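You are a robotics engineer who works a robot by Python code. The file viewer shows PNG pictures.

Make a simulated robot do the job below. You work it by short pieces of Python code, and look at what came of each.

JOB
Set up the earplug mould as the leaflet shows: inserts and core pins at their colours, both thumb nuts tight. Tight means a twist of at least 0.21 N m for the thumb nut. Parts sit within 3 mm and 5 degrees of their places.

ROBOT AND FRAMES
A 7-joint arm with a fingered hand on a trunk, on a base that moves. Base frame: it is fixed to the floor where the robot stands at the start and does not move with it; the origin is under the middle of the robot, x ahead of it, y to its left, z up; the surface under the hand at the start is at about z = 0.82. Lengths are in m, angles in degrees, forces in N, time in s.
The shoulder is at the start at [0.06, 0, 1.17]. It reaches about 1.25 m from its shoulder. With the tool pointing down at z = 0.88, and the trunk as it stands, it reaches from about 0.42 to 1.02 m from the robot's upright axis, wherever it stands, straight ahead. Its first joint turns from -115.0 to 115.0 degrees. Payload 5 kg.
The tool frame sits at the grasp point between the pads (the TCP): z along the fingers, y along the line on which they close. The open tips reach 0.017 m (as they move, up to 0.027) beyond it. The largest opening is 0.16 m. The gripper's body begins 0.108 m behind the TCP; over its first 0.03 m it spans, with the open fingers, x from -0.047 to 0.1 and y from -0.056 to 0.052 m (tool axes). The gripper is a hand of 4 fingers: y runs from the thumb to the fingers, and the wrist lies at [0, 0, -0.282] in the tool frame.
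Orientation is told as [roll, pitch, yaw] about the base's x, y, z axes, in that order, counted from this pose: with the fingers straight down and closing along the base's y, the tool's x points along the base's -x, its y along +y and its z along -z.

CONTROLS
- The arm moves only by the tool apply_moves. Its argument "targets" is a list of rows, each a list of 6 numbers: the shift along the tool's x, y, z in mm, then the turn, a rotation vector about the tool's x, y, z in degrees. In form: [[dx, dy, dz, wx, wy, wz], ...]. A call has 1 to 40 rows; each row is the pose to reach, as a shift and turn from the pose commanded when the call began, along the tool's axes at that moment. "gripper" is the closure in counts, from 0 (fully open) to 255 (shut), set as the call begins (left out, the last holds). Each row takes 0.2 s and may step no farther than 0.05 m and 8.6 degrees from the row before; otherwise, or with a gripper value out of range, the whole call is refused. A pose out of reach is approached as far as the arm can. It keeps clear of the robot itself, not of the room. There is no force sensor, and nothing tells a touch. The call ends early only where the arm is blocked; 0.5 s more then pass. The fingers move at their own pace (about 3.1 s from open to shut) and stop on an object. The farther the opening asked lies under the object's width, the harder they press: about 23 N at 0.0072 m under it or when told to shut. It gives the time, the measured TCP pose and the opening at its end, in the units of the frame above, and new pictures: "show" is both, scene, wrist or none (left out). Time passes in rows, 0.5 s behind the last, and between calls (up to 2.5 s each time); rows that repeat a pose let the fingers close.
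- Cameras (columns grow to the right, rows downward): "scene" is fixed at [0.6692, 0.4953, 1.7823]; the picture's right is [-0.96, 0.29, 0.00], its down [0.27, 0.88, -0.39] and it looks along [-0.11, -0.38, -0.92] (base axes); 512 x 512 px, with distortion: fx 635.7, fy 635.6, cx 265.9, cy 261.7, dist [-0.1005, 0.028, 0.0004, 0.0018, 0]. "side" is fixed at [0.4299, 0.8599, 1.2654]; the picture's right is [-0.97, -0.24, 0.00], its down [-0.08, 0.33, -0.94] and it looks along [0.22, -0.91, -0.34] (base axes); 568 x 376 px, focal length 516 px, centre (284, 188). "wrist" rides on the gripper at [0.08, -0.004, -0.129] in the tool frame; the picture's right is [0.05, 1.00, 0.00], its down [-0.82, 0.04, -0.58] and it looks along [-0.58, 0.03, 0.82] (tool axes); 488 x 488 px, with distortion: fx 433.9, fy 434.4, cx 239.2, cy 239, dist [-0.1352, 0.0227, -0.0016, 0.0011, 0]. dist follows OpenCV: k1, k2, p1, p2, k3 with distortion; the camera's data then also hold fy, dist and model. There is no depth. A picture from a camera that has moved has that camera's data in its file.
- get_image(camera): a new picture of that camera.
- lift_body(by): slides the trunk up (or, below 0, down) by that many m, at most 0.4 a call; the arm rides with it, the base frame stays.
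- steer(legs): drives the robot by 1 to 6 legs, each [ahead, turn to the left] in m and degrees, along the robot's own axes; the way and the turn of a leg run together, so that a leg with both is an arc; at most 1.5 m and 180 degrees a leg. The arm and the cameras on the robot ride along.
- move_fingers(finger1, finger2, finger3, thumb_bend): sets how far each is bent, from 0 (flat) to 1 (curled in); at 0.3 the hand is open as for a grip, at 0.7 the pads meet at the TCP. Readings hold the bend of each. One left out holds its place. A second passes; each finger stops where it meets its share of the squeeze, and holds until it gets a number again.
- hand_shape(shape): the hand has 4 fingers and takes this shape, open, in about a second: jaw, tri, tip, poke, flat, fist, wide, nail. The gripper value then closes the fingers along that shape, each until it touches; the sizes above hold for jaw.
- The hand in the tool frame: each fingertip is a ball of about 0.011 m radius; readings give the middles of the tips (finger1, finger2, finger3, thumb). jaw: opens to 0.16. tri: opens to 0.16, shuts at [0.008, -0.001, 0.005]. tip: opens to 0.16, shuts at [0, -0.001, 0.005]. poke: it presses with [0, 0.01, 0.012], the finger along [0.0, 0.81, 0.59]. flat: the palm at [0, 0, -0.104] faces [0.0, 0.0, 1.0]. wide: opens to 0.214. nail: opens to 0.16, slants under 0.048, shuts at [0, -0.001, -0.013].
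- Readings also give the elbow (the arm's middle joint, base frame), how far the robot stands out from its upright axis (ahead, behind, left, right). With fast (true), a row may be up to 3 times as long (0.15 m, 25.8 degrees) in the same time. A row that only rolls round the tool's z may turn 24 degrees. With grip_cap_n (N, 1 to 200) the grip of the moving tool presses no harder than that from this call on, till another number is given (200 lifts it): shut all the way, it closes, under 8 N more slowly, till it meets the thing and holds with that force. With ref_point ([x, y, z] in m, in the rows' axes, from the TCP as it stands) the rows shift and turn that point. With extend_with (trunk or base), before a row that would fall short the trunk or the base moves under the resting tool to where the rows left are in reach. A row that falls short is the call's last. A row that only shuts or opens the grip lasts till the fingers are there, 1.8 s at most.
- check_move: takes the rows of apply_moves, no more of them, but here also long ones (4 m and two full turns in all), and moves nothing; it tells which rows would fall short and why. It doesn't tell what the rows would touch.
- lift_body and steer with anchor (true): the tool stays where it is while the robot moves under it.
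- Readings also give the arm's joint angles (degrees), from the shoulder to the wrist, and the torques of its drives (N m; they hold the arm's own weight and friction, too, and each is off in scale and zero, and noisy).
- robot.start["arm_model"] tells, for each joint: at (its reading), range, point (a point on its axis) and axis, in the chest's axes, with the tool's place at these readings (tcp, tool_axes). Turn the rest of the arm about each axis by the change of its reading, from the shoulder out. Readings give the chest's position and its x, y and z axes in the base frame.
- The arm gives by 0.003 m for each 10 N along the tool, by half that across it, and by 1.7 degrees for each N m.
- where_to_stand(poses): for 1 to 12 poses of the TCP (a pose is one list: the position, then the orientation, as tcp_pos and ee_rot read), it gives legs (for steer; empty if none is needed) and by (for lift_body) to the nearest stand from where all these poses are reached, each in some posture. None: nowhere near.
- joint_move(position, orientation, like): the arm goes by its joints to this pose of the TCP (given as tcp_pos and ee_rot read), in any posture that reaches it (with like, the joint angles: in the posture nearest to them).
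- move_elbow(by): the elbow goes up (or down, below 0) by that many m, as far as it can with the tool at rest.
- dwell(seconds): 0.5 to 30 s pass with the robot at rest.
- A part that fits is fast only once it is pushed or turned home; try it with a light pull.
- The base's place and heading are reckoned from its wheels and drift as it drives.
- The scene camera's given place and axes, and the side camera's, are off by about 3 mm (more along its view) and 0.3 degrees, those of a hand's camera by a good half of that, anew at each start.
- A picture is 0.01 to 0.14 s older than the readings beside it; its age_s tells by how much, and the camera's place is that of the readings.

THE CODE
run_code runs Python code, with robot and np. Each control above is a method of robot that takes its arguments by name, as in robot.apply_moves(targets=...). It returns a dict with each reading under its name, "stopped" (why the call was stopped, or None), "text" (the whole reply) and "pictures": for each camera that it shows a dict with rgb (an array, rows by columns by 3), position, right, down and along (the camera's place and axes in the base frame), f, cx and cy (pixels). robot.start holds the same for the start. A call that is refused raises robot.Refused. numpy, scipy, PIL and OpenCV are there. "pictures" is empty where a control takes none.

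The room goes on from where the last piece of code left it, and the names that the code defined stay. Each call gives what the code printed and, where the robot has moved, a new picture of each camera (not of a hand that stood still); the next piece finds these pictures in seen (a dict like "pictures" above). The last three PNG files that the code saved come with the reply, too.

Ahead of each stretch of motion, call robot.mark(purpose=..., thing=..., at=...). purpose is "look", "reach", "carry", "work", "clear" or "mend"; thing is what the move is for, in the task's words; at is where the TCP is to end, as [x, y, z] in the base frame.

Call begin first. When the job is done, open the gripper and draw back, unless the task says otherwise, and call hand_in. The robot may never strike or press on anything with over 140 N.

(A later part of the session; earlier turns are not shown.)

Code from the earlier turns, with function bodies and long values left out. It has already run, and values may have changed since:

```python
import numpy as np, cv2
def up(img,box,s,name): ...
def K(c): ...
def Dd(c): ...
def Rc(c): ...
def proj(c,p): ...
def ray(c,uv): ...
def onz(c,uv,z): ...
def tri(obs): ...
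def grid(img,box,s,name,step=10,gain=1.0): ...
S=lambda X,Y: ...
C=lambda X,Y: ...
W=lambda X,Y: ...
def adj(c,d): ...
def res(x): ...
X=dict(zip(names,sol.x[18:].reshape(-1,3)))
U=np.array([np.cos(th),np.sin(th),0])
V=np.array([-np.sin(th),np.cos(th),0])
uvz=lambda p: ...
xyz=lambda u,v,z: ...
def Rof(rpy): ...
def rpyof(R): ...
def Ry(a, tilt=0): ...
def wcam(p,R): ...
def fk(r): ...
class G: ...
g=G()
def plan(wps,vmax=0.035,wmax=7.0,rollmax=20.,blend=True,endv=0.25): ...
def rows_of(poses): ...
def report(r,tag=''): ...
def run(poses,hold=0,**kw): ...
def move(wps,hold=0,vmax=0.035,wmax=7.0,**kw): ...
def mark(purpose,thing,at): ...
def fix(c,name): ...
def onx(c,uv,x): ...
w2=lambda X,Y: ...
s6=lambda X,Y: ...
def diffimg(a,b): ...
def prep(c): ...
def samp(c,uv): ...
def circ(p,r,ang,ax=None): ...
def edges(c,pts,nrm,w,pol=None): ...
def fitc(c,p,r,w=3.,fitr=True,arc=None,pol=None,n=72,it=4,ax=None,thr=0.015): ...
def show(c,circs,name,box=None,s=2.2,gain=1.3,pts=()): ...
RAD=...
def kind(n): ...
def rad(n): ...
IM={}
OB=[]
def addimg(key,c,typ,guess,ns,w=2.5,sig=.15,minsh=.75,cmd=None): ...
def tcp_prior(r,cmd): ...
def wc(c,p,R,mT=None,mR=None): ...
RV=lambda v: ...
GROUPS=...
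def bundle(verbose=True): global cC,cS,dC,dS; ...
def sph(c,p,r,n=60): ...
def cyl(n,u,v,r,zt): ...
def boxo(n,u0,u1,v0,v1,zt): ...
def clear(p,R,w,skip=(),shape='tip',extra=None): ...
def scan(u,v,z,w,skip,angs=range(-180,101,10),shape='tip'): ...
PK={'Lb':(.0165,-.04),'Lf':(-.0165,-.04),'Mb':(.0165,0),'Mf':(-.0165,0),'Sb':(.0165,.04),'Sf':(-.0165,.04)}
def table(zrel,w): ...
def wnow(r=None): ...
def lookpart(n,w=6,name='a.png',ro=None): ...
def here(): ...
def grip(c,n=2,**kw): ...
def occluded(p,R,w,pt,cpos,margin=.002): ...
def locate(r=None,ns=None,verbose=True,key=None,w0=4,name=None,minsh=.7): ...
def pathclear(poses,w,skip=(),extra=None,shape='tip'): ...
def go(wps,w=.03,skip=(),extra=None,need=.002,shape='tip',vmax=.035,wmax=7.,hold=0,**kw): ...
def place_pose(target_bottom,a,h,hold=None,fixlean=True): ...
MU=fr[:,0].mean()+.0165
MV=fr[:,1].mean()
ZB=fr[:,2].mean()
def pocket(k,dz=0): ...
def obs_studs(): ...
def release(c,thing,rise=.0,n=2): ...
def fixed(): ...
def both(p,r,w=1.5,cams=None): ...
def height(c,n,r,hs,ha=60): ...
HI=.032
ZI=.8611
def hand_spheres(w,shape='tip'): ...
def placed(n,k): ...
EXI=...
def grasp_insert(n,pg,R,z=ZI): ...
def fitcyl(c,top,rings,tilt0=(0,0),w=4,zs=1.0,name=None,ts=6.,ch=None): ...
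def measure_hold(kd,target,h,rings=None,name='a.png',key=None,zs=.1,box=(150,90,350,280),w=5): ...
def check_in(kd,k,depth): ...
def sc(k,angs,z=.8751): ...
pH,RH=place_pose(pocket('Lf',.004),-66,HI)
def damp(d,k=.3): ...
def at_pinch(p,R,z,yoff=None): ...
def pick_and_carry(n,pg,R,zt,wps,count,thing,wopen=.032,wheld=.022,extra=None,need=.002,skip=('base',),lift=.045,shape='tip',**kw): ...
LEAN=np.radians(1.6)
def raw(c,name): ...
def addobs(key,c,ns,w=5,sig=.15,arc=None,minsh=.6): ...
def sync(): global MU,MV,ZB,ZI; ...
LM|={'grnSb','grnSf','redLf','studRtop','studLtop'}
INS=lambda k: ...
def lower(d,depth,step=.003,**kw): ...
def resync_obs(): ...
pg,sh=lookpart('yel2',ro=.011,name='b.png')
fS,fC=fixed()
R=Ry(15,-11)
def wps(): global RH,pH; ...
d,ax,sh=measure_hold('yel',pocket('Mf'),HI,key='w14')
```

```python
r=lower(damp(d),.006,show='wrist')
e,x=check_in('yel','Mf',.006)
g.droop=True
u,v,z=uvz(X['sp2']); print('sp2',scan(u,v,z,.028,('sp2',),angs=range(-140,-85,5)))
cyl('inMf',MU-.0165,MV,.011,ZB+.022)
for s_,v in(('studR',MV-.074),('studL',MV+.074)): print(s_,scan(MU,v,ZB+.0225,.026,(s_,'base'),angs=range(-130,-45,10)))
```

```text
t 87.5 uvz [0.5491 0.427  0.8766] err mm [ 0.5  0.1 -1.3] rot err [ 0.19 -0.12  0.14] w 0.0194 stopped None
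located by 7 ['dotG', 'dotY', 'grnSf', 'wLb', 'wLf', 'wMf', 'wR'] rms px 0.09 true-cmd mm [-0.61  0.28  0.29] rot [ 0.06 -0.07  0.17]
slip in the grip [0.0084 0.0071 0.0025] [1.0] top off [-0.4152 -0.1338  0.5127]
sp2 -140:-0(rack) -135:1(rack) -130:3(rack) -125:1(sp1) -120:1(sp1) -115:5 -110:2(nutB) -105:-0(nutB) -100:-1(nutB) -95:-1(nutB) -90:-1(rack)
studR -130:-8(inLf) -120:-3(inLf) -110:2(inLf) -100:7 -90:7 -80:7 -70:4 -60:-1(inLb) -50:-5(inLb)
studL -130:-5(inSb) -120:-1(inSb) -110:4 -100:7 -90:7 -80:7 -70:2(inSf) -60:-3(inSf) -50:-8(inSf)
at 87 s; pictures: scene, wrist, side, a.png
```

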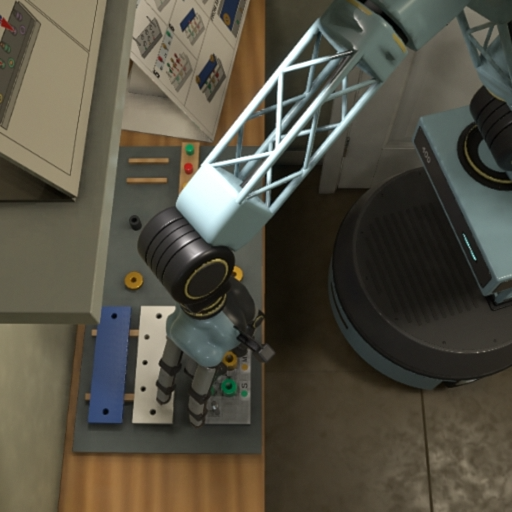

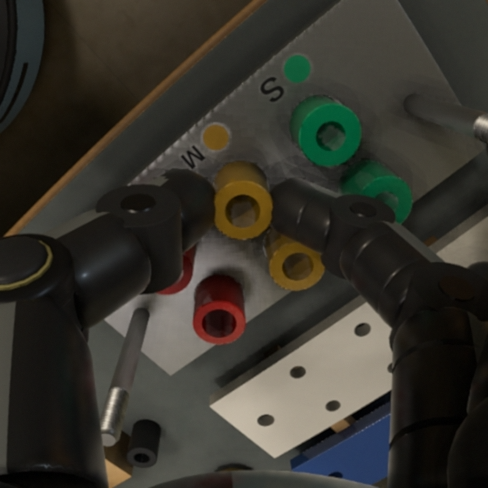

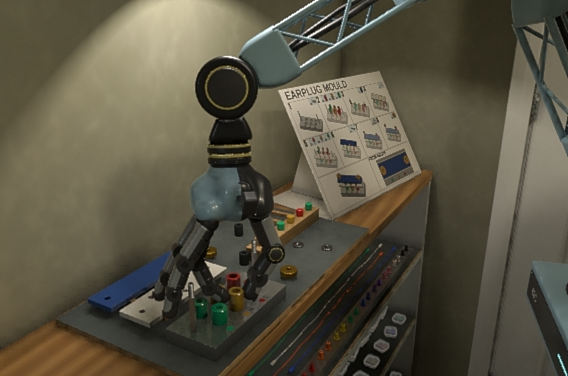

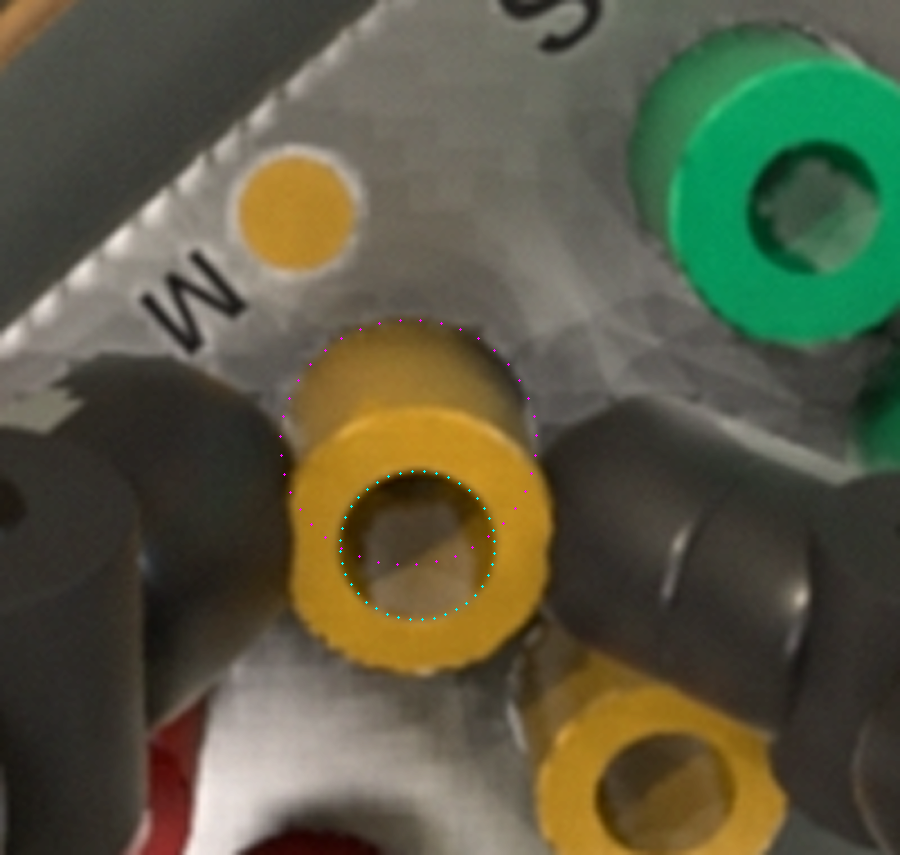

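```python
placed('yel2','Mf')
mark('clear','yellow insert',g.p+[0,0,.06])
r=run([(g.p-[0,0,.0008],g.R)]*2,gripper=212)
ZS=X['sp1'][2]
R=Ry(-5); pg=X['sp1']; pP=at_pinch(pg,R,ZS+.028)
mark('reach','spacer',at_pinch(pg,R,ZS)); g.droop=True
r=go([(g.p+[0,0,.035],g.R,.018),(xyz(.552,.425,.95),Ry(-42,-8)),(xyz(.62,.33,.945),Ry(-25,-3)),(xyz(.695,.21,.91),R),(np.r_[pP[:2],.893],R),(pP,R,.02)],w=.028,skip=('base','inMf'),wmax=8,gripper=209,show='wrist',hold=1); print(r['fingertips'])
pg,sh=lookpart('sp1',ro=.0087,name='b.png'); locate(key='w15')
fS,fC=fixed()
for k in PK:
    p,e=both(pocket(k,.022),{'S':.005,'M':.006,'L':.007}[k[0]]); print(k,uvz(p-pocket(k))*1e3,e)
show(fS,[],'a.png',(150,230,300,360),7,1.3)
```

```text
t 89.2 uvz [0.5467 0.4279 0.8774] err mm [-2.   1.1  0.3] rot err [ 0.19 -0.12  0.14] w 0.0276 stopped None
clearance 1.9 mm to inMb at row 0 of 14
Traceback (most recent call last):
  File "code46", line 8, in <module>
    r=go([(g.p+[0,0,.035],g.R,.018),(xyz(.552,.425,.95),Ry(-42,-8)),(xyz(.62,.33,.945),Ry(-25,-3)),(xyz(.695,.21,.91),R),(np.r_[pP[:2],.893],R),(pP,R,.02)],w=.028,skip=('base','inMf'),wmax=8,gripper=209,show='wrist',hold=1); print(r['fingertips'])
  File "code19", line 13, in go
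    if d[0]<need: raise RuntimeError('path too close')
                  ^^^^^^^^^^^^^^^^^^^^^^^^^^^^^^^^^^^^
RuntimeError: path too close
at 89 s; pictures: scene, wrist, side
```

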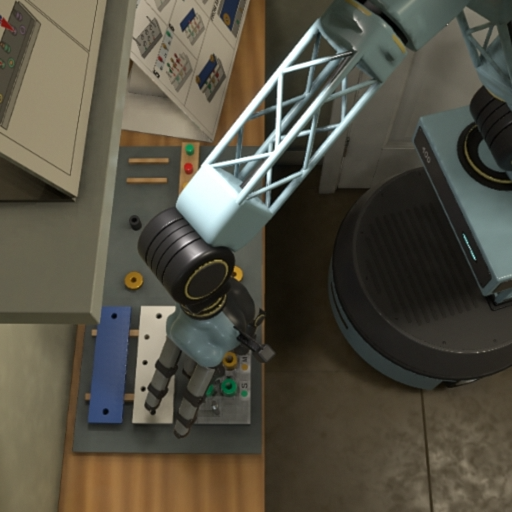

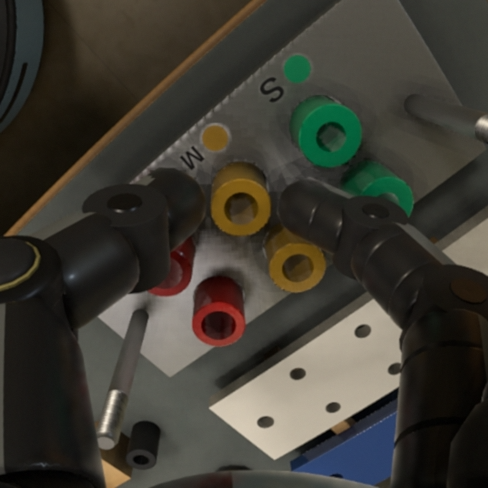

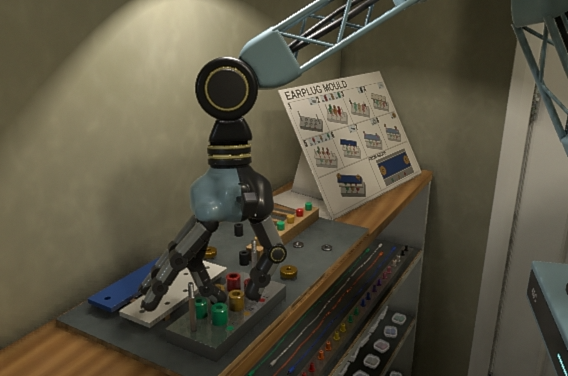

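```python
r=go([(g.p+[0,0,.035],g.R,.018),(xyz(.552,.425,.95),Ry(-42,-8)),(xyz(.62,.33,.945),Ry(-25,-3)),(xyz(.695,.21,.91),R),(np.r_[pP[:2],.893],R),(pP,R,.02)],w=.028,need=.0015,skip=('base','inMf'),wmax=8,show='wrist',hold=1); print(r['fingertips'])
pg,sh=lookpart('sp1',ro=.0087,name='b.png'); locate(key='w15')
fS,fC=fixed()
for k in PK:
    p,e=both(pocket(k,.022),{'S':.005,'M':.006,'L':.007}[k[0]]); print(k,uvz(p-pocket(k))*1e3,e)
show(fS,[],'a.png',(150,230,300,360),7,1.3)
```

```text
clearance 1.9 mm to inMb at row 0 of 14
 t 92.5 uvz [0.7118 0.1877 0.8785] err mm [ 0.7  0.6 -0.4] rot err [ 0.15 -0.17 -0.02] w 0.0281 stopped None
[[0.0296, 0.1249, -0.0132], [0.0002, 0.024, 0.0064], [-0.0303, 0.1248, -0.015], [0.0, -0.0259, 0.0044]]
sp1 seen - map mm [0.21 0.34 0.  ] r 4.74 res 0.11 share 1.0
   outer [0.53 0.22 0.  ] 8.91 0.69
located by 1 ['sp1'] rms px 0.02 true-cmd mm [-0.05 -0.38 -0.35] rot [ 0.07 -0.08 -0.01]
Lb [-0.3298  0.0406 22.0583] [array([-0.,  0.]), array([ 0., -0.])]
Lf [ 0.3918  0.1993 22.0397] [array([ 0.1, -0. ]), array([-0.,  0.])]
Mb [-0.4433  0.696  22.0894] [array([ 0., -0.]), array([-0.,  0.])]
Mf [-0.2178 -0.5792 21.8585] [array([-0.,  0.]), array([ 0., -0.])]
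Sb [ 0.29    0.5702 21.9189] [array([-0.,  0.]), array([ 0., -0.])]
Sf [-0.4493 -0.5121 22.0658] [array([-0.,  0.]), array([ 0., -0.])]
at 92 s; pictures: scene, wrist, side, b.png, a.png
```

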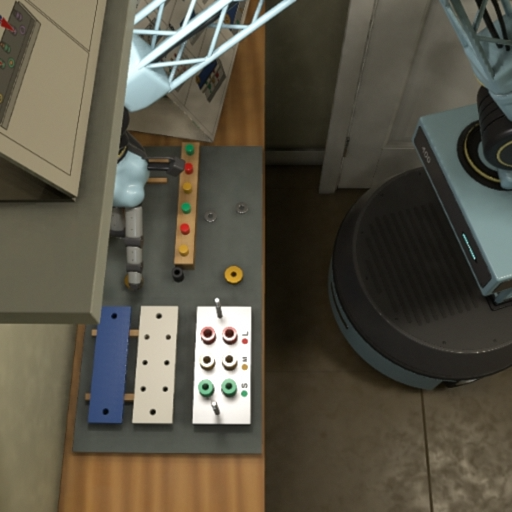

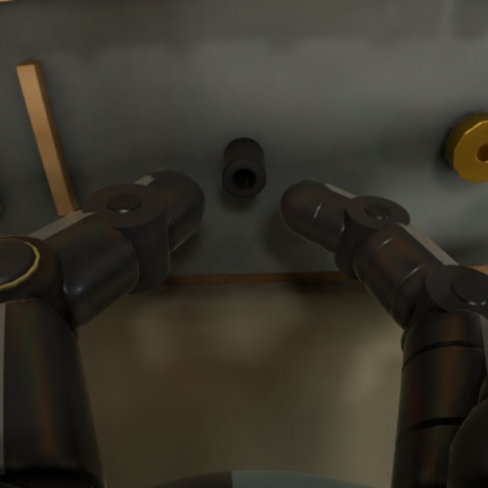

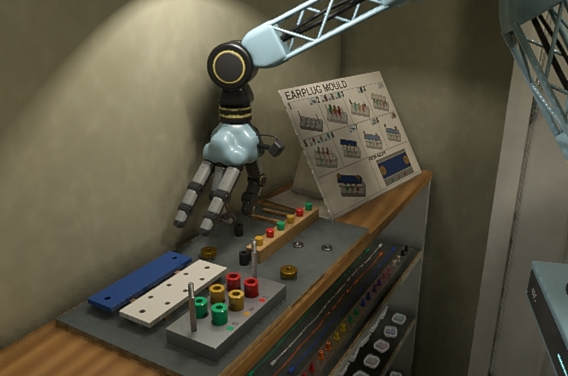

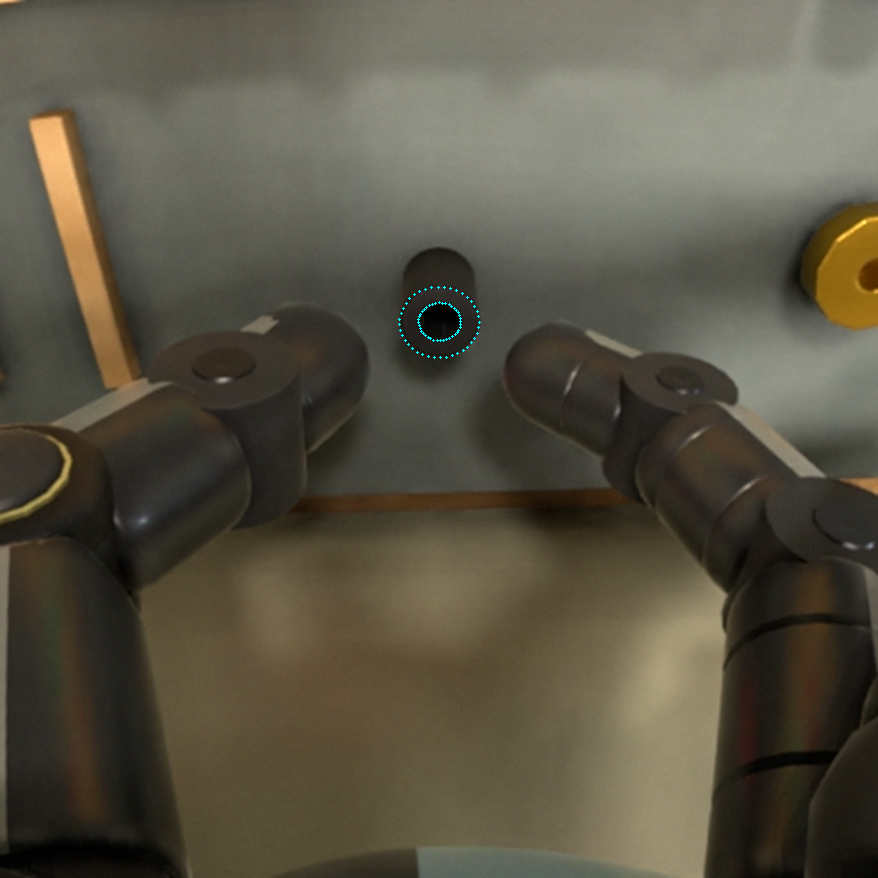

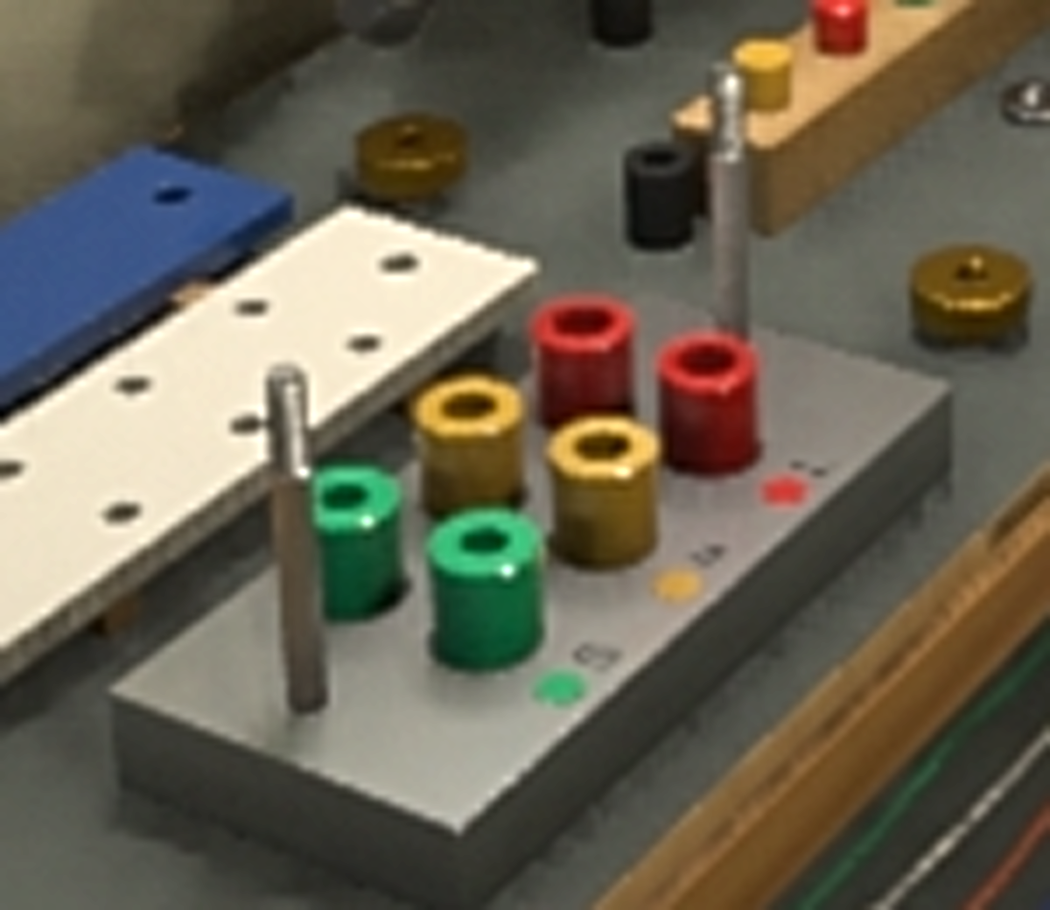

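```python
for n,k in(('yelMb','Mb'),('yelMf','Mf')): X[n]=pocket(k,.022); GROUPS[-1].append(n)
INN=['grnSb','grnSf','redLf','redLb','yelMb','yelMf']
addimg('s2',raw(fS,'side'),'side',fS,INN+['dotG','dotY','dotR'],w=1.5,sig=.25)
addimg('c2',raw(fC,'scene'),'scene',fC,INN+['dotG','dotY','dotR'],w=1.5,sig=.2)
addobs('w14',wc(IM['w14'][0],*g.true),['redLb']); 
for k in('w11','w15','w9'): IM.pop(k); OB[:]=[o for o in OB if o[0]!=k]
import time; t0=time.time(); nm=bundle(); print(time.time()-t0); sync(); resync_obs(); LM|=set(INN)
RAD['sp']=.00465; HS=.022; ZS=X['sp2'][2]; ZT=X['studLtop'][2]; print(ZS,ZT)
def stud(s,z=None): return xyz(MU,MV+(.074 if s=='L' else -.074),ZT if z is None else z)
EXS=np.array([[0,.001,.006,.009],[0,.001,.013,.009],[.006,.001,.019,.003],[-.006,.001,.019,.003],[0,.007,.019,.003],[0,-.005,.019,.003]])
R=Ry(3)
def wps():
    global pH,RH
    pH,RH=place_pose(stud('L',ZT+.004),Ry(-92),HS)
    return [(xyz(.65,.26,.925),Ry(-30)),(xyz(.625,.37,.945),Ry(-75)),(xyz(.59,.475,.958),RH),(pH+[0,0,.008],RH,.025),(pH,RH,.012)]
r=pick_and_carry('sp1',pg,R,ZS,wps,236,'spacer',wopen=.028,wheld=.018,extra=EXS)
SPR=[(.00465,0,'all',0),(.009,.0215,'near',70)]
d,ax,sh=measure_hold('sp',stud('L'),HS,rings=SPR,key='w16')
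```

```text
w14 redLb [-0.47  0.22  0.  ] 7.04 1.0
rms 0.4105646854209737
side [ 1.301  -0.712   0.8427  3.6325  0.1242 -3.2776] 
scene [-1.2744 -1.1499  1.8316 -1.294   5.9782  0.9947] 
mount [ 0.6667 -0.8708  0.2731  1.4891 -0.3549 -3.4006] sd [0.3284 0.3341 1.1223 0.8224 0.8624 1.2523]
w0 [-0.3239 -0.2094  0.1141 -0.0788 -0.3666 -0.7362]
wL [ 0.1779  0.4134 -0.6792  0.7152  0.7554 -0.7477]
w1 [ 0.7794 -0.1243  0.0199  0.476   0.3122 -1.5928]
w3 [-0.3842 -0.1164 -0.1038  0.1475 -0.637  -1.6065]
w4 [ 0.4098  0.2324  0.2909 -1.9038 -0.1027 -0.9132]
w5 [ 0.0776  0.1072  0.4266  0.3127 -0.2855 -0.0262]
w6 [ 0.0736  0.0094 -0.1825  1.376   0.8293 -0.8595]
w7 [-0.4956 -0.5448 -0.0482  0.2867  1.5209  1.5984]
w8 [-0.2085  0.4241  0.0545 -0.1178 -0.2217  1.8053]
w10 [-0.2838  0.1593  0.4086  1.2096  0.6138  2.5107]
w12 [ 0.1283 -0.3487  0.7203 -2.223   0.463   1.1516]
w13 [ 0.441   0.0856 -0.7848  1.1038  0.5727 -1.7394]
w14 [-0.3007 -0.0281 -0.4219  0.41    0.1529  1.7883]
w0 31 rms px 0.24; c0 32 rms px 0.17; cA 3 rms px 0.129; s0 18 rms px 0.256; wL 6 rms px 0.075; w1 6 rms px 0.078; w3 9 rms px 0.087; w4 15 rms px 0.066; w5 7 rms px 0.14; w6 12 rms px 0.127; w7 8 rms px 0.116; w8 13 rms px 0.119; w10 6 rms px 0.076; s1 6 rms px 0.078; c1 6 rms px 0.073; w12 15 rms px 0.129; w13 6 rms px 0.103; w14 10 rms px 0.03; s2 9 rms px 0.07; c2 9 rms px 0.072; 
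15.279139041900635
mould 0.5643300681774646 0.4281798864519431 0.8506567483213354 spread [0.1139 0.1123] ZI 0.8607283512644123
0.8507856213665985 0.9230977964938988
clearance 16.7 mm to blue at row 2 of 3
 t 93.5 uvz [0.7114 0.187  0.8496] err mm [ 0.1 -0.4 -1.2] rot err [0.12 0.07 0.18] w 0.0281 stopped None
clearance 3.0 mm to studL at row 16 of 19
 t 98.8 uvz [0.5629 0.5022 0.9482] err mm [-0.8  0.  -0.8] rot err [-0.   -0.    0.38] w 0.0158 stopped None
[[0.0302, 0.0943, 0.0051], [0.0001, 0.0167, 0.0047], [-0.0293, 0.095, 0.0047], [-0.0003, -0.0183, 0.0032]]
located by 14 ['nutF', 'pin1', 'pin2', 'pin3', 'redLb', 'redLf', 'sp2', 'studRtop', 'wL', 'wR', 'wSb', 'wSf', 'yelMb', 'yelMf'] rms px 0.23 true-cmd mm [ 0.21 -0.06 -0.24] rot [-0.01 -0.06  0.3 ]
fit [ 0.1308 -0.8202  0.0032  1.0407  0.3496] [0.54, 0.94] in tool [-0.8159  0.7551 -0.0896] bottom-target [-0.0564 -1.0082  3.7697]
at 99 s; pictures: scene, wrist, side, a.png
```

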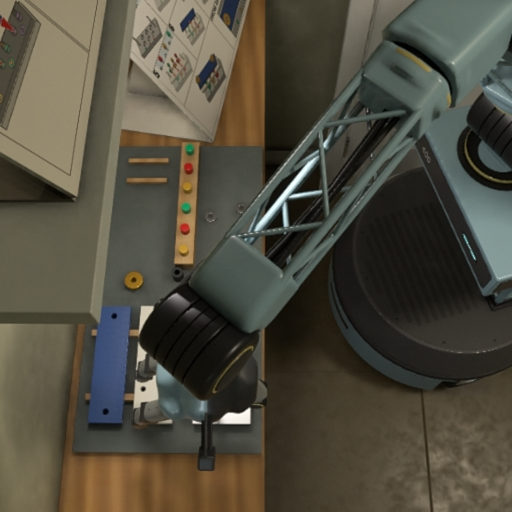

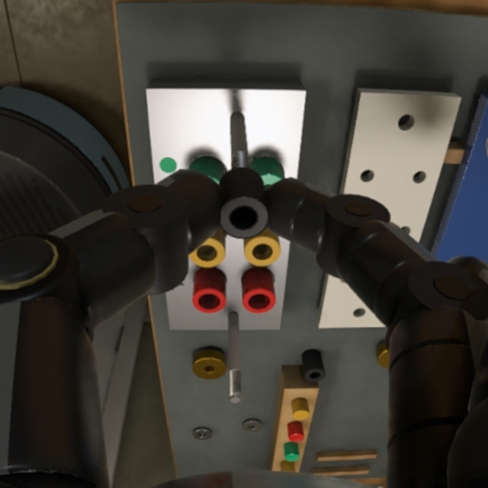

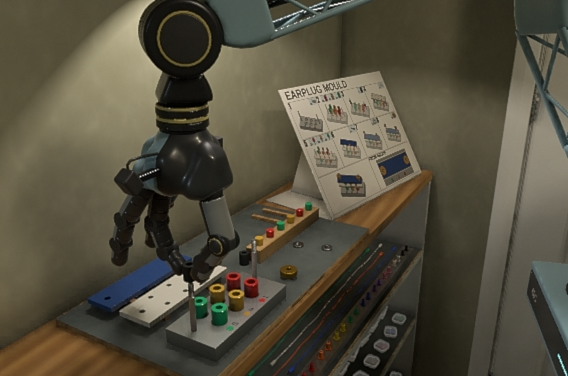

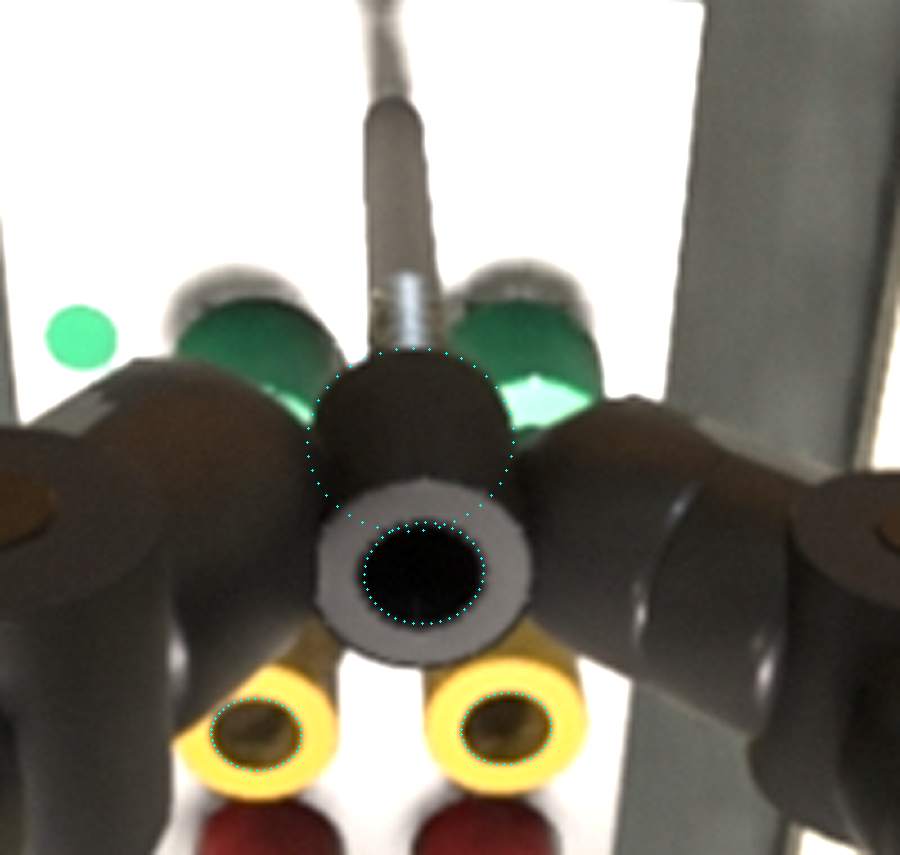

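```python
c=g.cam; pT,RT=g.true
p,rr,e,sh=fitc(c,pT+RT@g.hold[0],.0047,w=2); print(uvz(p-(pT+RT@g.hold[0]))*1e3,rr,sh)
p,rr2,e,sh=fitc(c,pT+RT@g.hold[0],.0086,w=2); print(uvz(p-(pT+RT@g.hold[0]))*1e3,rr2,sh)
SPR=[(rr,0,'all',0),(.009,.0215,'near',70)]
d,ax,sh=measure_hold('sp',stud('L'),HS,rings=SPR)
d=d+.0003*V
r=lower(damp(d),.009,show='wrist')
def slip(rings,name='a.png'):
    pT,RT,c=locate(); aw=RT@g.hold[1]; t0=np.degrees([aw@U,aw@V])
    t,ax,x,sh=fitcyl(c,pT+RT@g.hold[0],rings,zs=.1,tilt0=t0); print('slip in the grip',x[:3],x[3:]-t0,sh); g.true=(pT,RT); g.cam=c
    show(c,g.cyl,name,(150,90,350,280),4.5,1.6); return t,ax,x
t,ax,x=slip(SPR); print('top - stud',uvz(t-stud('L'))*1e3)
```

```text
[-0.1652 -0.2344  0.    ] 0.004920403011611364 0.9722222222222222
[-0.1291 -0.0538  0.    ] 0.008438396463733221 0.7777777777777778
located by 14 ['nutF', 'pin1', 'pin2', 'pin3', 'redLb', 'redLf', 'sp2', 'studRtop', 'wL', 'wR', 'wSb', 'wSf', 'yelMb', 'yelMf'] rms px 0.23 true-cmd mm [ 0.21 -0.06 -0.24] rot [-0.01 -0.06  0.3 ]
fit [-0.1633 -0.2224  0.0004  0.6011 -0.3812] [0.96, 0.94] in tool [-1.0431  0.5986 -0.0946] bottom-target [-0.051  -0.95    3.7678]
 t 100.4 uvz [0.5637 0.5025 0.9354] err mm [-0.2 -0.3 -0.8] rot err [0.03 0.09 0.38] w 0.0158 stopped None
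located by 13 ['nutF', 'pin1', 'pin2', 'redLb', 'redLf', 'sp2', 'studRtop', 'wL', 'wR', 'wSb', 'wSf', 'yelMb', 'yelMf'] rms px 0.24 true-cmd mm [-0.07 -0.42 -0.04] rot [0.01 0.02 0.31]
slip in the grip [-0.0092  0.012   0.0014] [-0.0891 -0.1285] [0.93, 1.0]
top - stud [ 0.0068 -0.8137 13.1269]
at 100 s; pictures: scene, wrist, side, a.png
```

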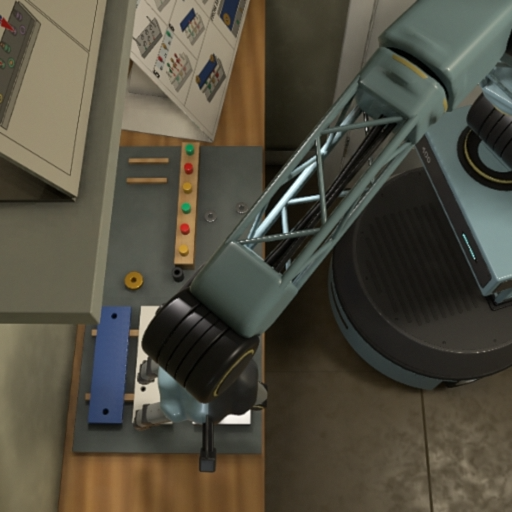

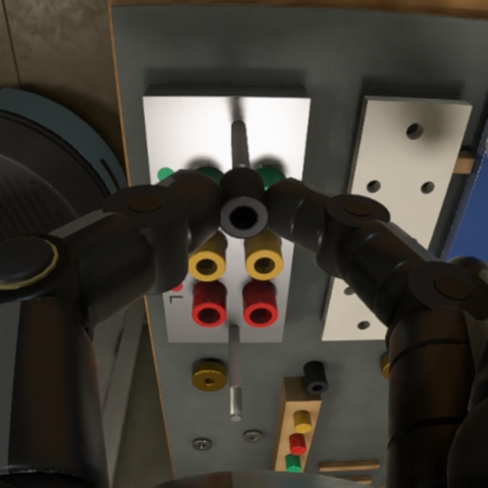

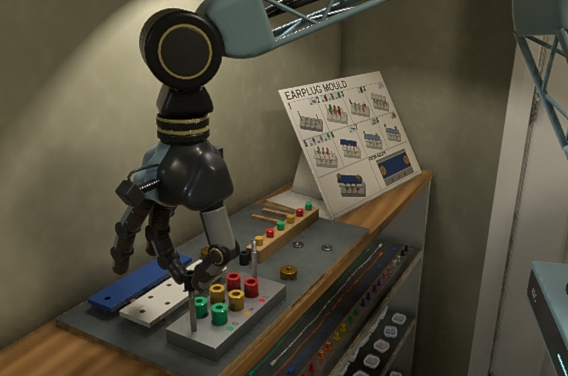

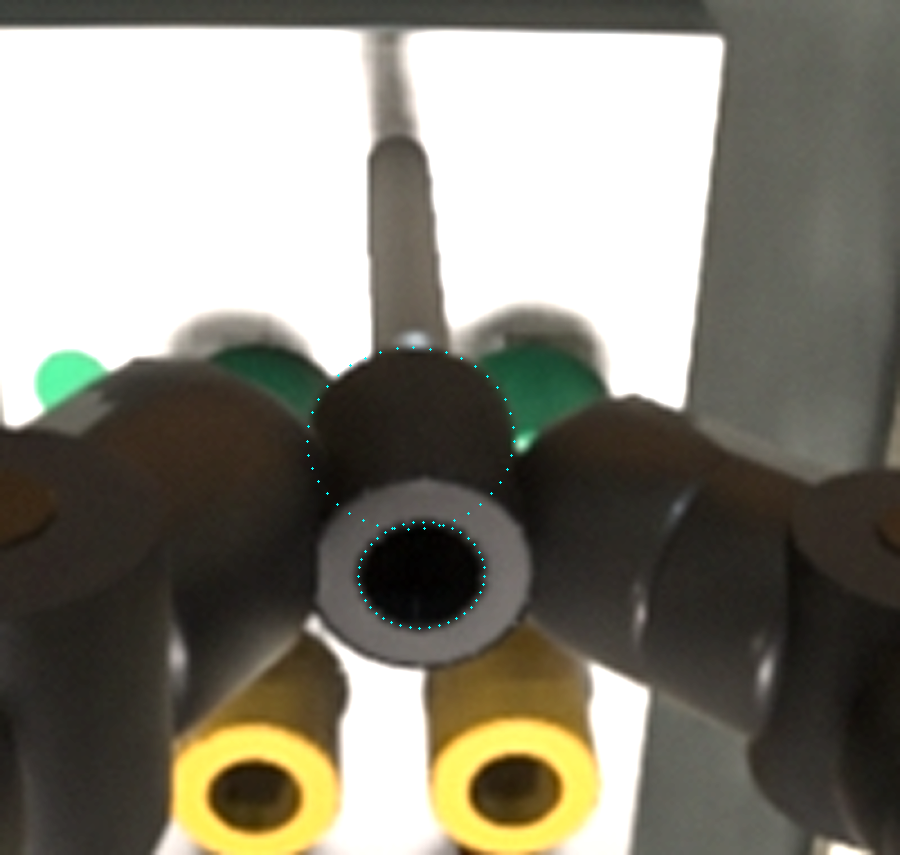

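```python
dz=t[2]-(ZB+HS+.001)
r=move([(g.p+.0003*V-[0,0,dz],g.R)],vmax=.012,show='wrist')
t,ax,x=slip(SPR[:1]); print('top - seat',uvz(t-stud('L',ZB+HS))*1e3)
assert abs(t[2]-ZB-HS)<.0025
cyl('spL',MU,MV+.074,.009,ZB+.022)
mark('clear','spacer',g.p+[0,0,.07])
r=run([(g.p-[0,0,.0006],g.R)]*2,gripper=209)
g.droop=True
u,v,z=uvz(X['sp2']); print('sp2',scan(u,v,z,.028,('sp2',),angs=range(-130,-100,3)))
R=Ry(-118); pg=X['sp2']; pP=at_pinch(pg,R,ZS+.034)
mark('reach','spacer',at_pinch(pg,R,ZS))
r=go([(g.p+[0,0,.06],g.R,.025),(xyz(.575,.485,.95),Ry(-94)),(xyz(.622,.37,.94),Ry(-110)),(np.r_[pP[:2],.908],R),(pP,R,.02)],w=.028,skip=('base','spL'),wmax=8,show='wrist',hold=1); print(r['fingertips'])
pg,sh=lookpart('sp2',ro=.0087,name='b.png'); locate(key='w17')
fS,fC=fixed(); show(fS,[(stud('L',ZB+HS),.009)],'c.png',(150,230,300,360),7,1.3);
```

```text
t 102.1 uvz [0.5633 0.504  0.8738] err mm [-0.5  0.9  0.2] rot err [0.13 0.06 0.38] w 0.0157 stopped None
located by 14 ['dotR', 'dotY', 'grnSb', 'grnSf', 'nutF', 'redLb', 'redLf', 'sp2', 'studLtop', 'wL', 'wLf', 'wR', 'yelMb', 'yelMf'] rms px 0.11 true-cmd mm [ 0.12 -0.08 -0.45] rot [0.04 0.03 0.28]
slip in the grip [ 0.0498 -1.0302  0.0007] [-0.0762 10.4262] [0.5]
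top - seat [ 0.2542 -1.2161  0.5846]
 t 103.8 uvz [0.5632 0.5044 0.8739] err mm [-0.6  1.3  0.9] rot err [0.13 0.06 0.38] w 0.0304 stopped None
sp2 -130:3(rack) -127:3(rack) -124:4 -121:5 -118:5 -115:6 -112:4(nutB) -109:2(nutB) -106:0(nutB) -103:-1(nutB)
clearance 8.7 mm to studL at row 0 of 12
 t 106.8 uvz [0.6338 0.2803 0.8841] err mm [-0.3 -0.7 -0.7] rot err [ 0.07  0.07 -0.22] w 0.0308 stopped None
[[0.0295, 0.1228, -0.0131], [0.0005, 0.0253, 0.0061], [-0.0302, 0.1254, -0.0149], [0.0004, -0.0266, 0.0039]]
sp2 seen - map mm [-0.01  0.68  0.  ] r 4.75 res 0.14 share 0.97
   outer [0.13 1.06 0.  ] 8.82 0.69
located by 9 ['nutB', 'pin1', 'pin2', 'pin3', 'pin4', 'pin6', 'sp2', 'washB', 'washF'] rms px 0.18 true-cmd mm [-0.07 -0.88 -0.35] rot [ 0.07 -0.06 -0.08]
at 107 s; pictures: scene, wrist, side, a.png, b.png, c.png
```

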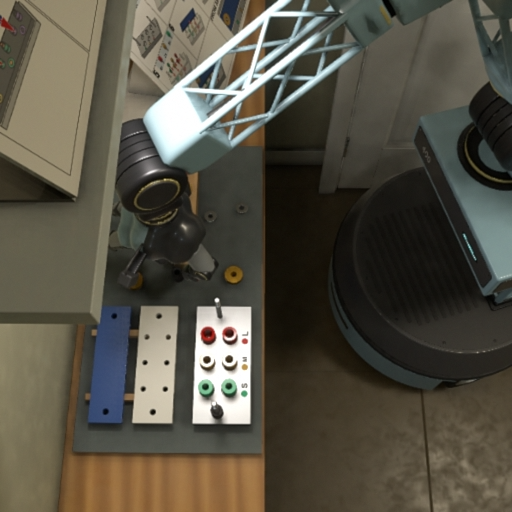

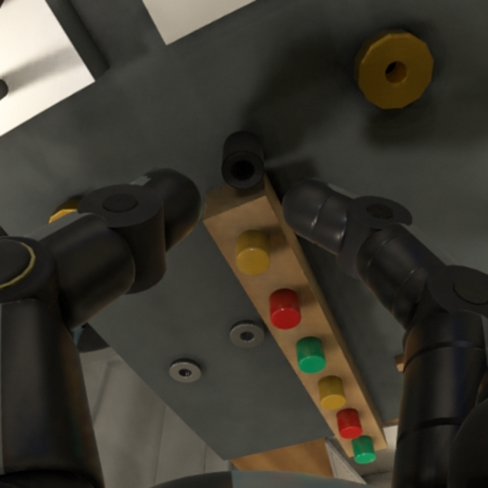

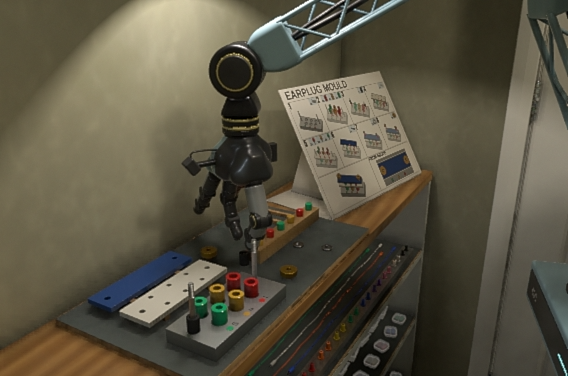

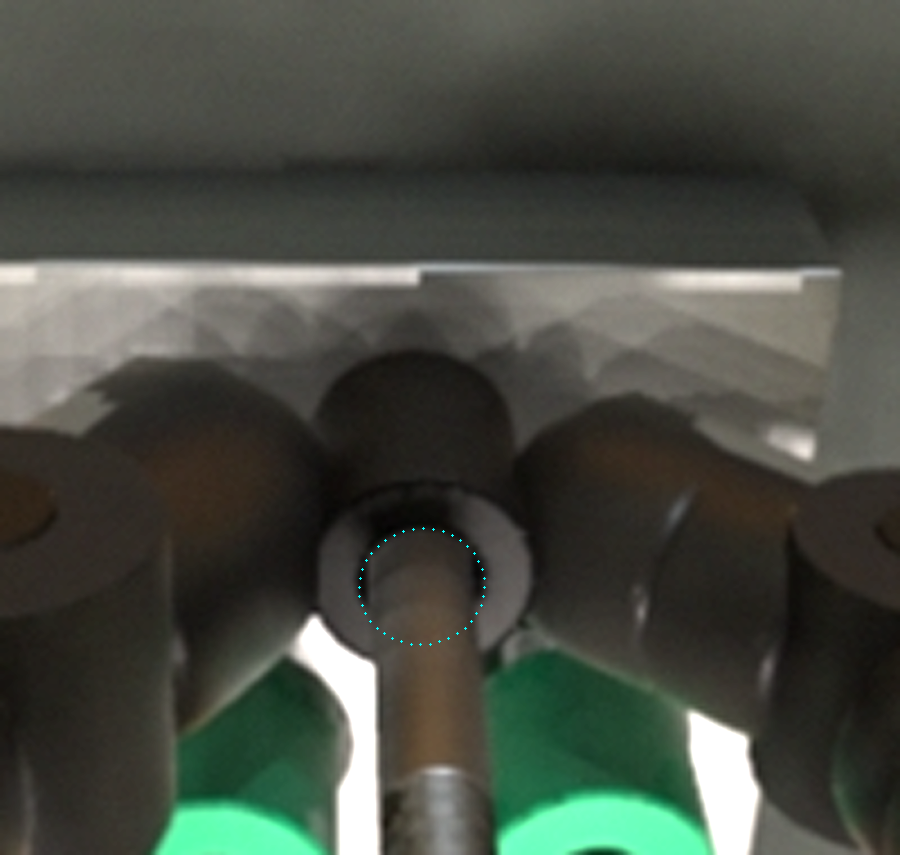

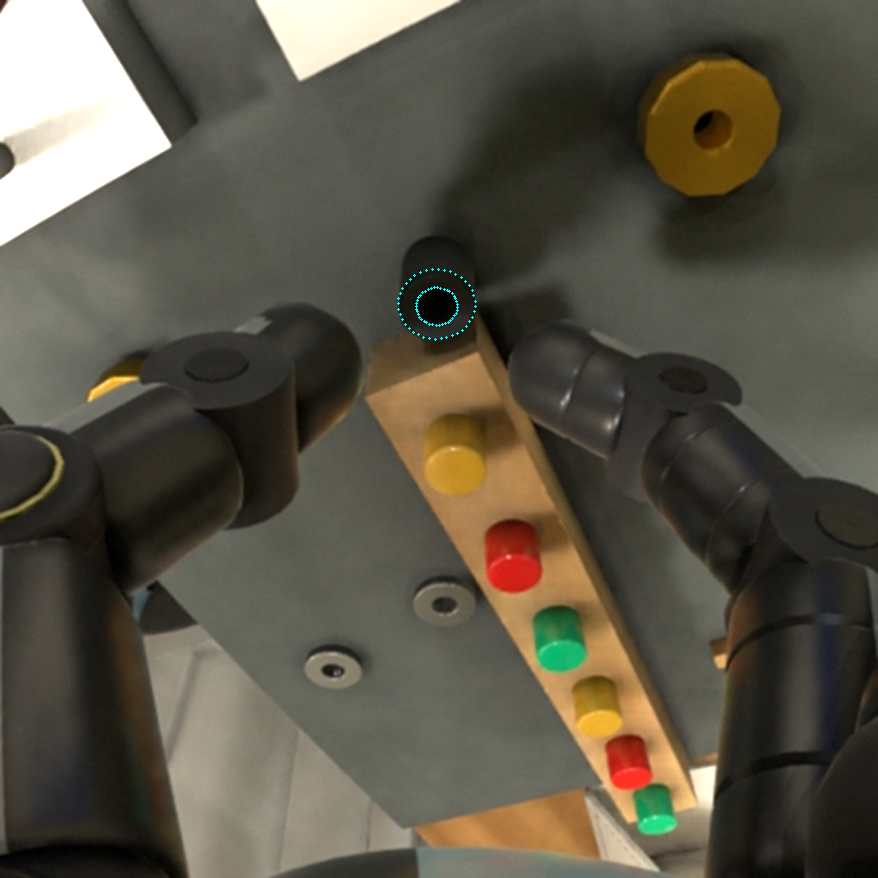

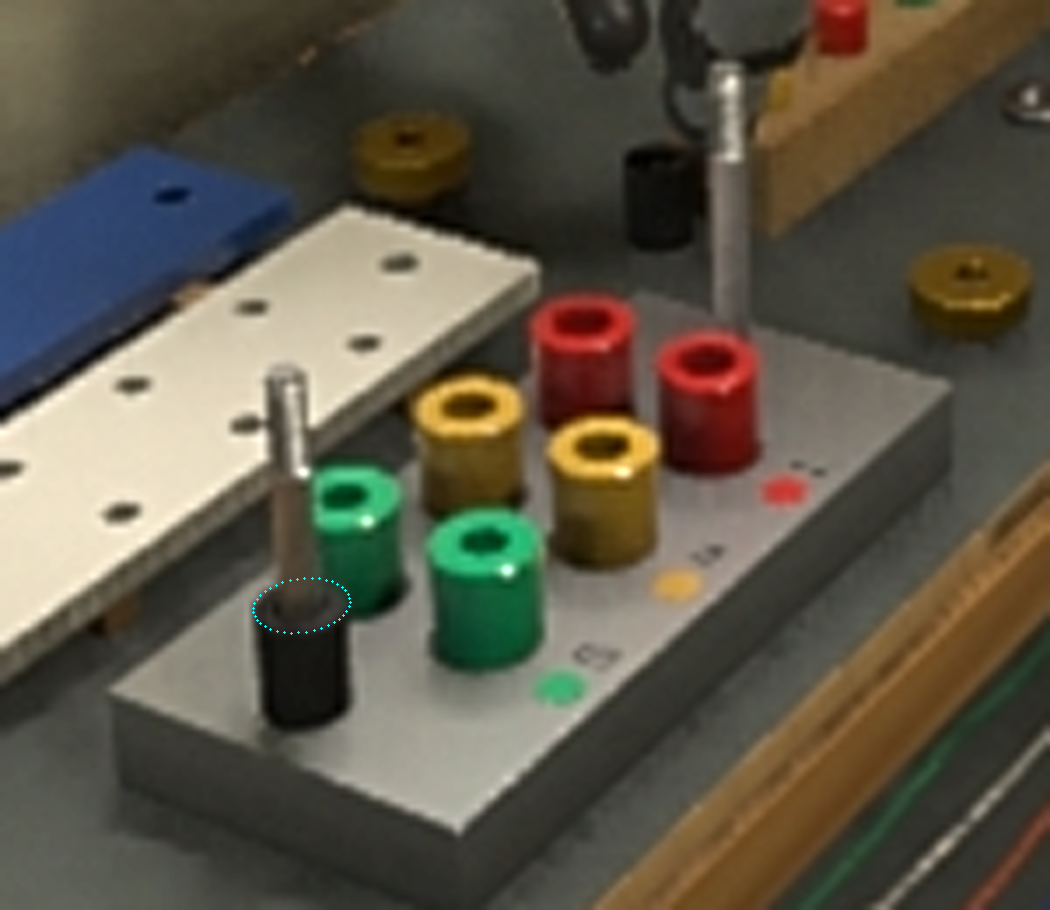

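```python
def wps():
    global pH,RH
    pH,RH=place_pose(stud('R',ZT+.004),Ry(-94),HS)
    return [(xyz(.612,.305,.945),Ry(-108)),(xyz(.58,.34,.962),RH,.025),(pH+[0,0,.009],RH,.02),(pH,RH,.01)]
r=pick_and_carry('sp2',pg,R,ZS,wps,236,'spacer',wopen=.030,wheld=.018,extra=EXS)
d,ax,sh=measure_hold('sp',stud('R'),HS,rings=SPR,key='w18')
```

```text
clearance 5.8 mm to rack at row 2 of 4
 t 107.9 uvz [0.6352 0.2817 0.8499] err mm [ 1.   0.2 -0.9] rot err [ 0.07  0.07 -0.12] w 0.0308 stopped None
clearance 3.0 mm to studR at row 7 of 10
 t 111.6 uvz [0.5624 0.3538 0.9486] err mm [-1.3 -0.4 -0.5] rot err [-0.02  0.22  0.08] w 0.0152 stopped None
[[0.0305, 0.1026, 0.0019], [-0.0005, 0.0155, 0.0063], [-0.0299, 0.094, 0.0053], [0.0005, -0.0184, 0.0022]]
located by 12 ['dotR', 'nutB', 'pin2', 'pin3', 'pin4', 'pin5', 'pin6', 'redLb', 'redLf', 'wLb', 'wLf', 'wR'] rms px 0.13 true-cmd mm [-0.74 -0.05 -0.72] rot [-0.05  0.17  0.13]
fit [-0.7772 -0.9305 -0.0001  1.429  -1.3852] [0.24, 1.0] in tool [-0.9809 -0.1125 -0.0163] bottom-target [-2.0628 -0.4438  3.288 ]
at 112 s; pictures: scene, wrist, side, a.png
```

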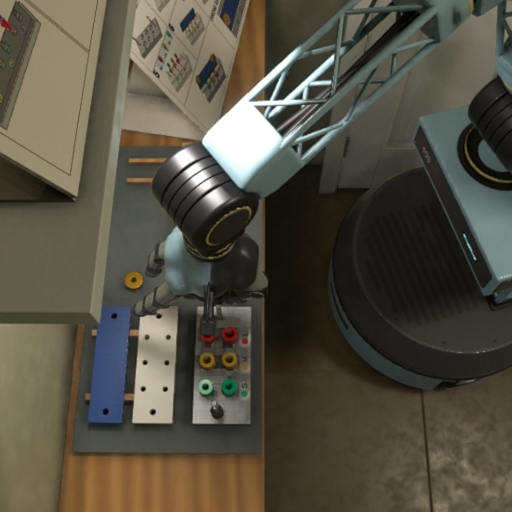

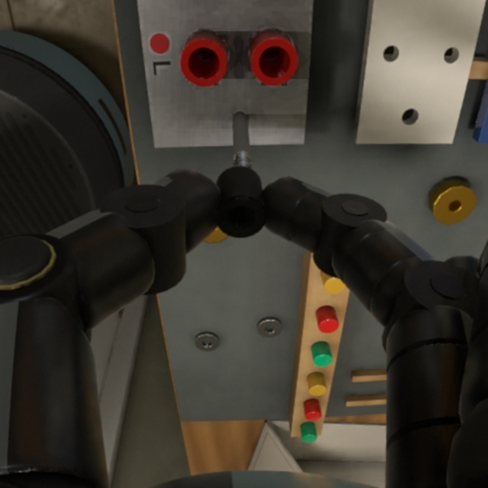

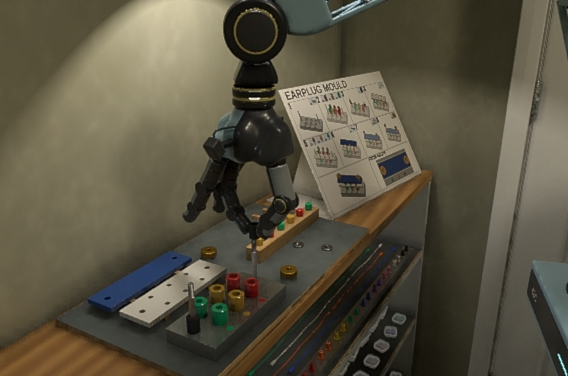

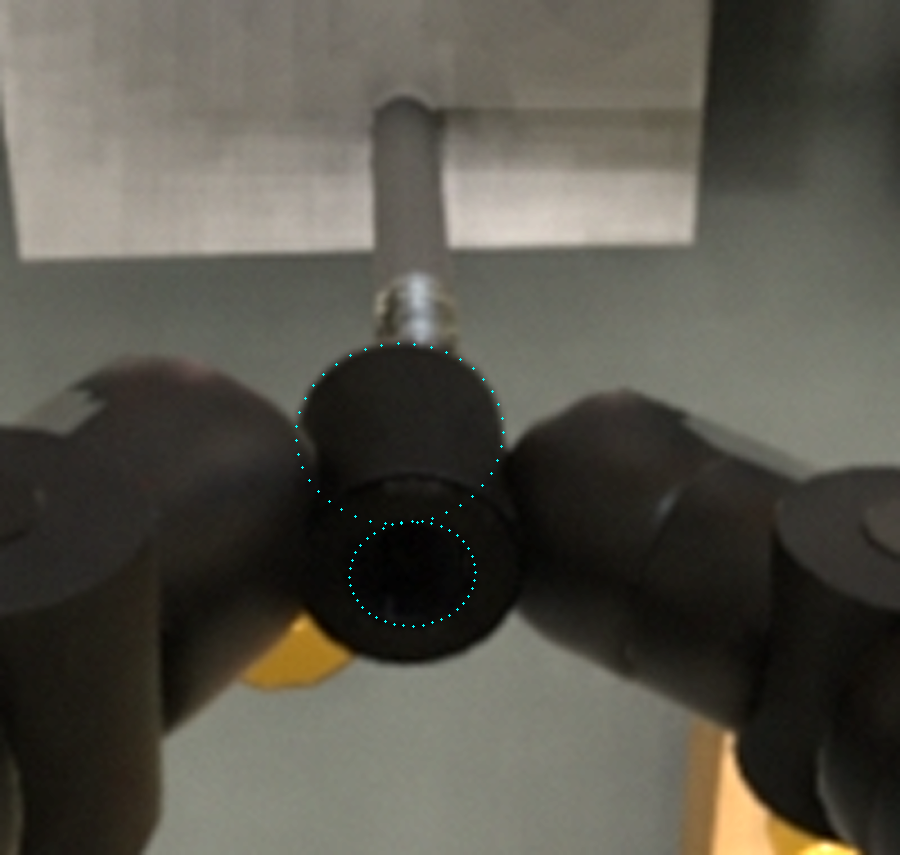

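```python
r=lower(damp(d),.009,show='wrist')
t,ax,x=slip([(.0088,0.0003,'far',55),(.009,.0215,'near',70)]); print('top - stud',uvz(t-stud('R'))*1e3,'bottom',uvz(t-ax*HS-stud('R'))*1e3)
```

```text
t 113.2 uvz [0.565  0.3553 0.9361] err mm [-0.6  0.7 -0.5] rot err [0.01 0.32 0.08] w 0.0152 stopped None
located by 13 ['dotR', 'nutB', 'pin1', 'pin2', 'pin3', 'pin4', 'pin5', 'pin6', 'redLb', 'redLf', 'wLb', 'wLf', 'wR'] rms px 0.15 true-cmd mm [-0.44  0.41 -0.98] rot [0.  0.2 0.1]
slip in the grip [-0.1968 -0.2918  0.    ] [-0.5065 -0.9066] [1.0, 1.0]
top - stud [ 0.4224 -0.385  12.5148] bottom [ 0.0539  0.5096 -9.4639]
at 113 s; pictures: scene, wrist, side, a.png
```

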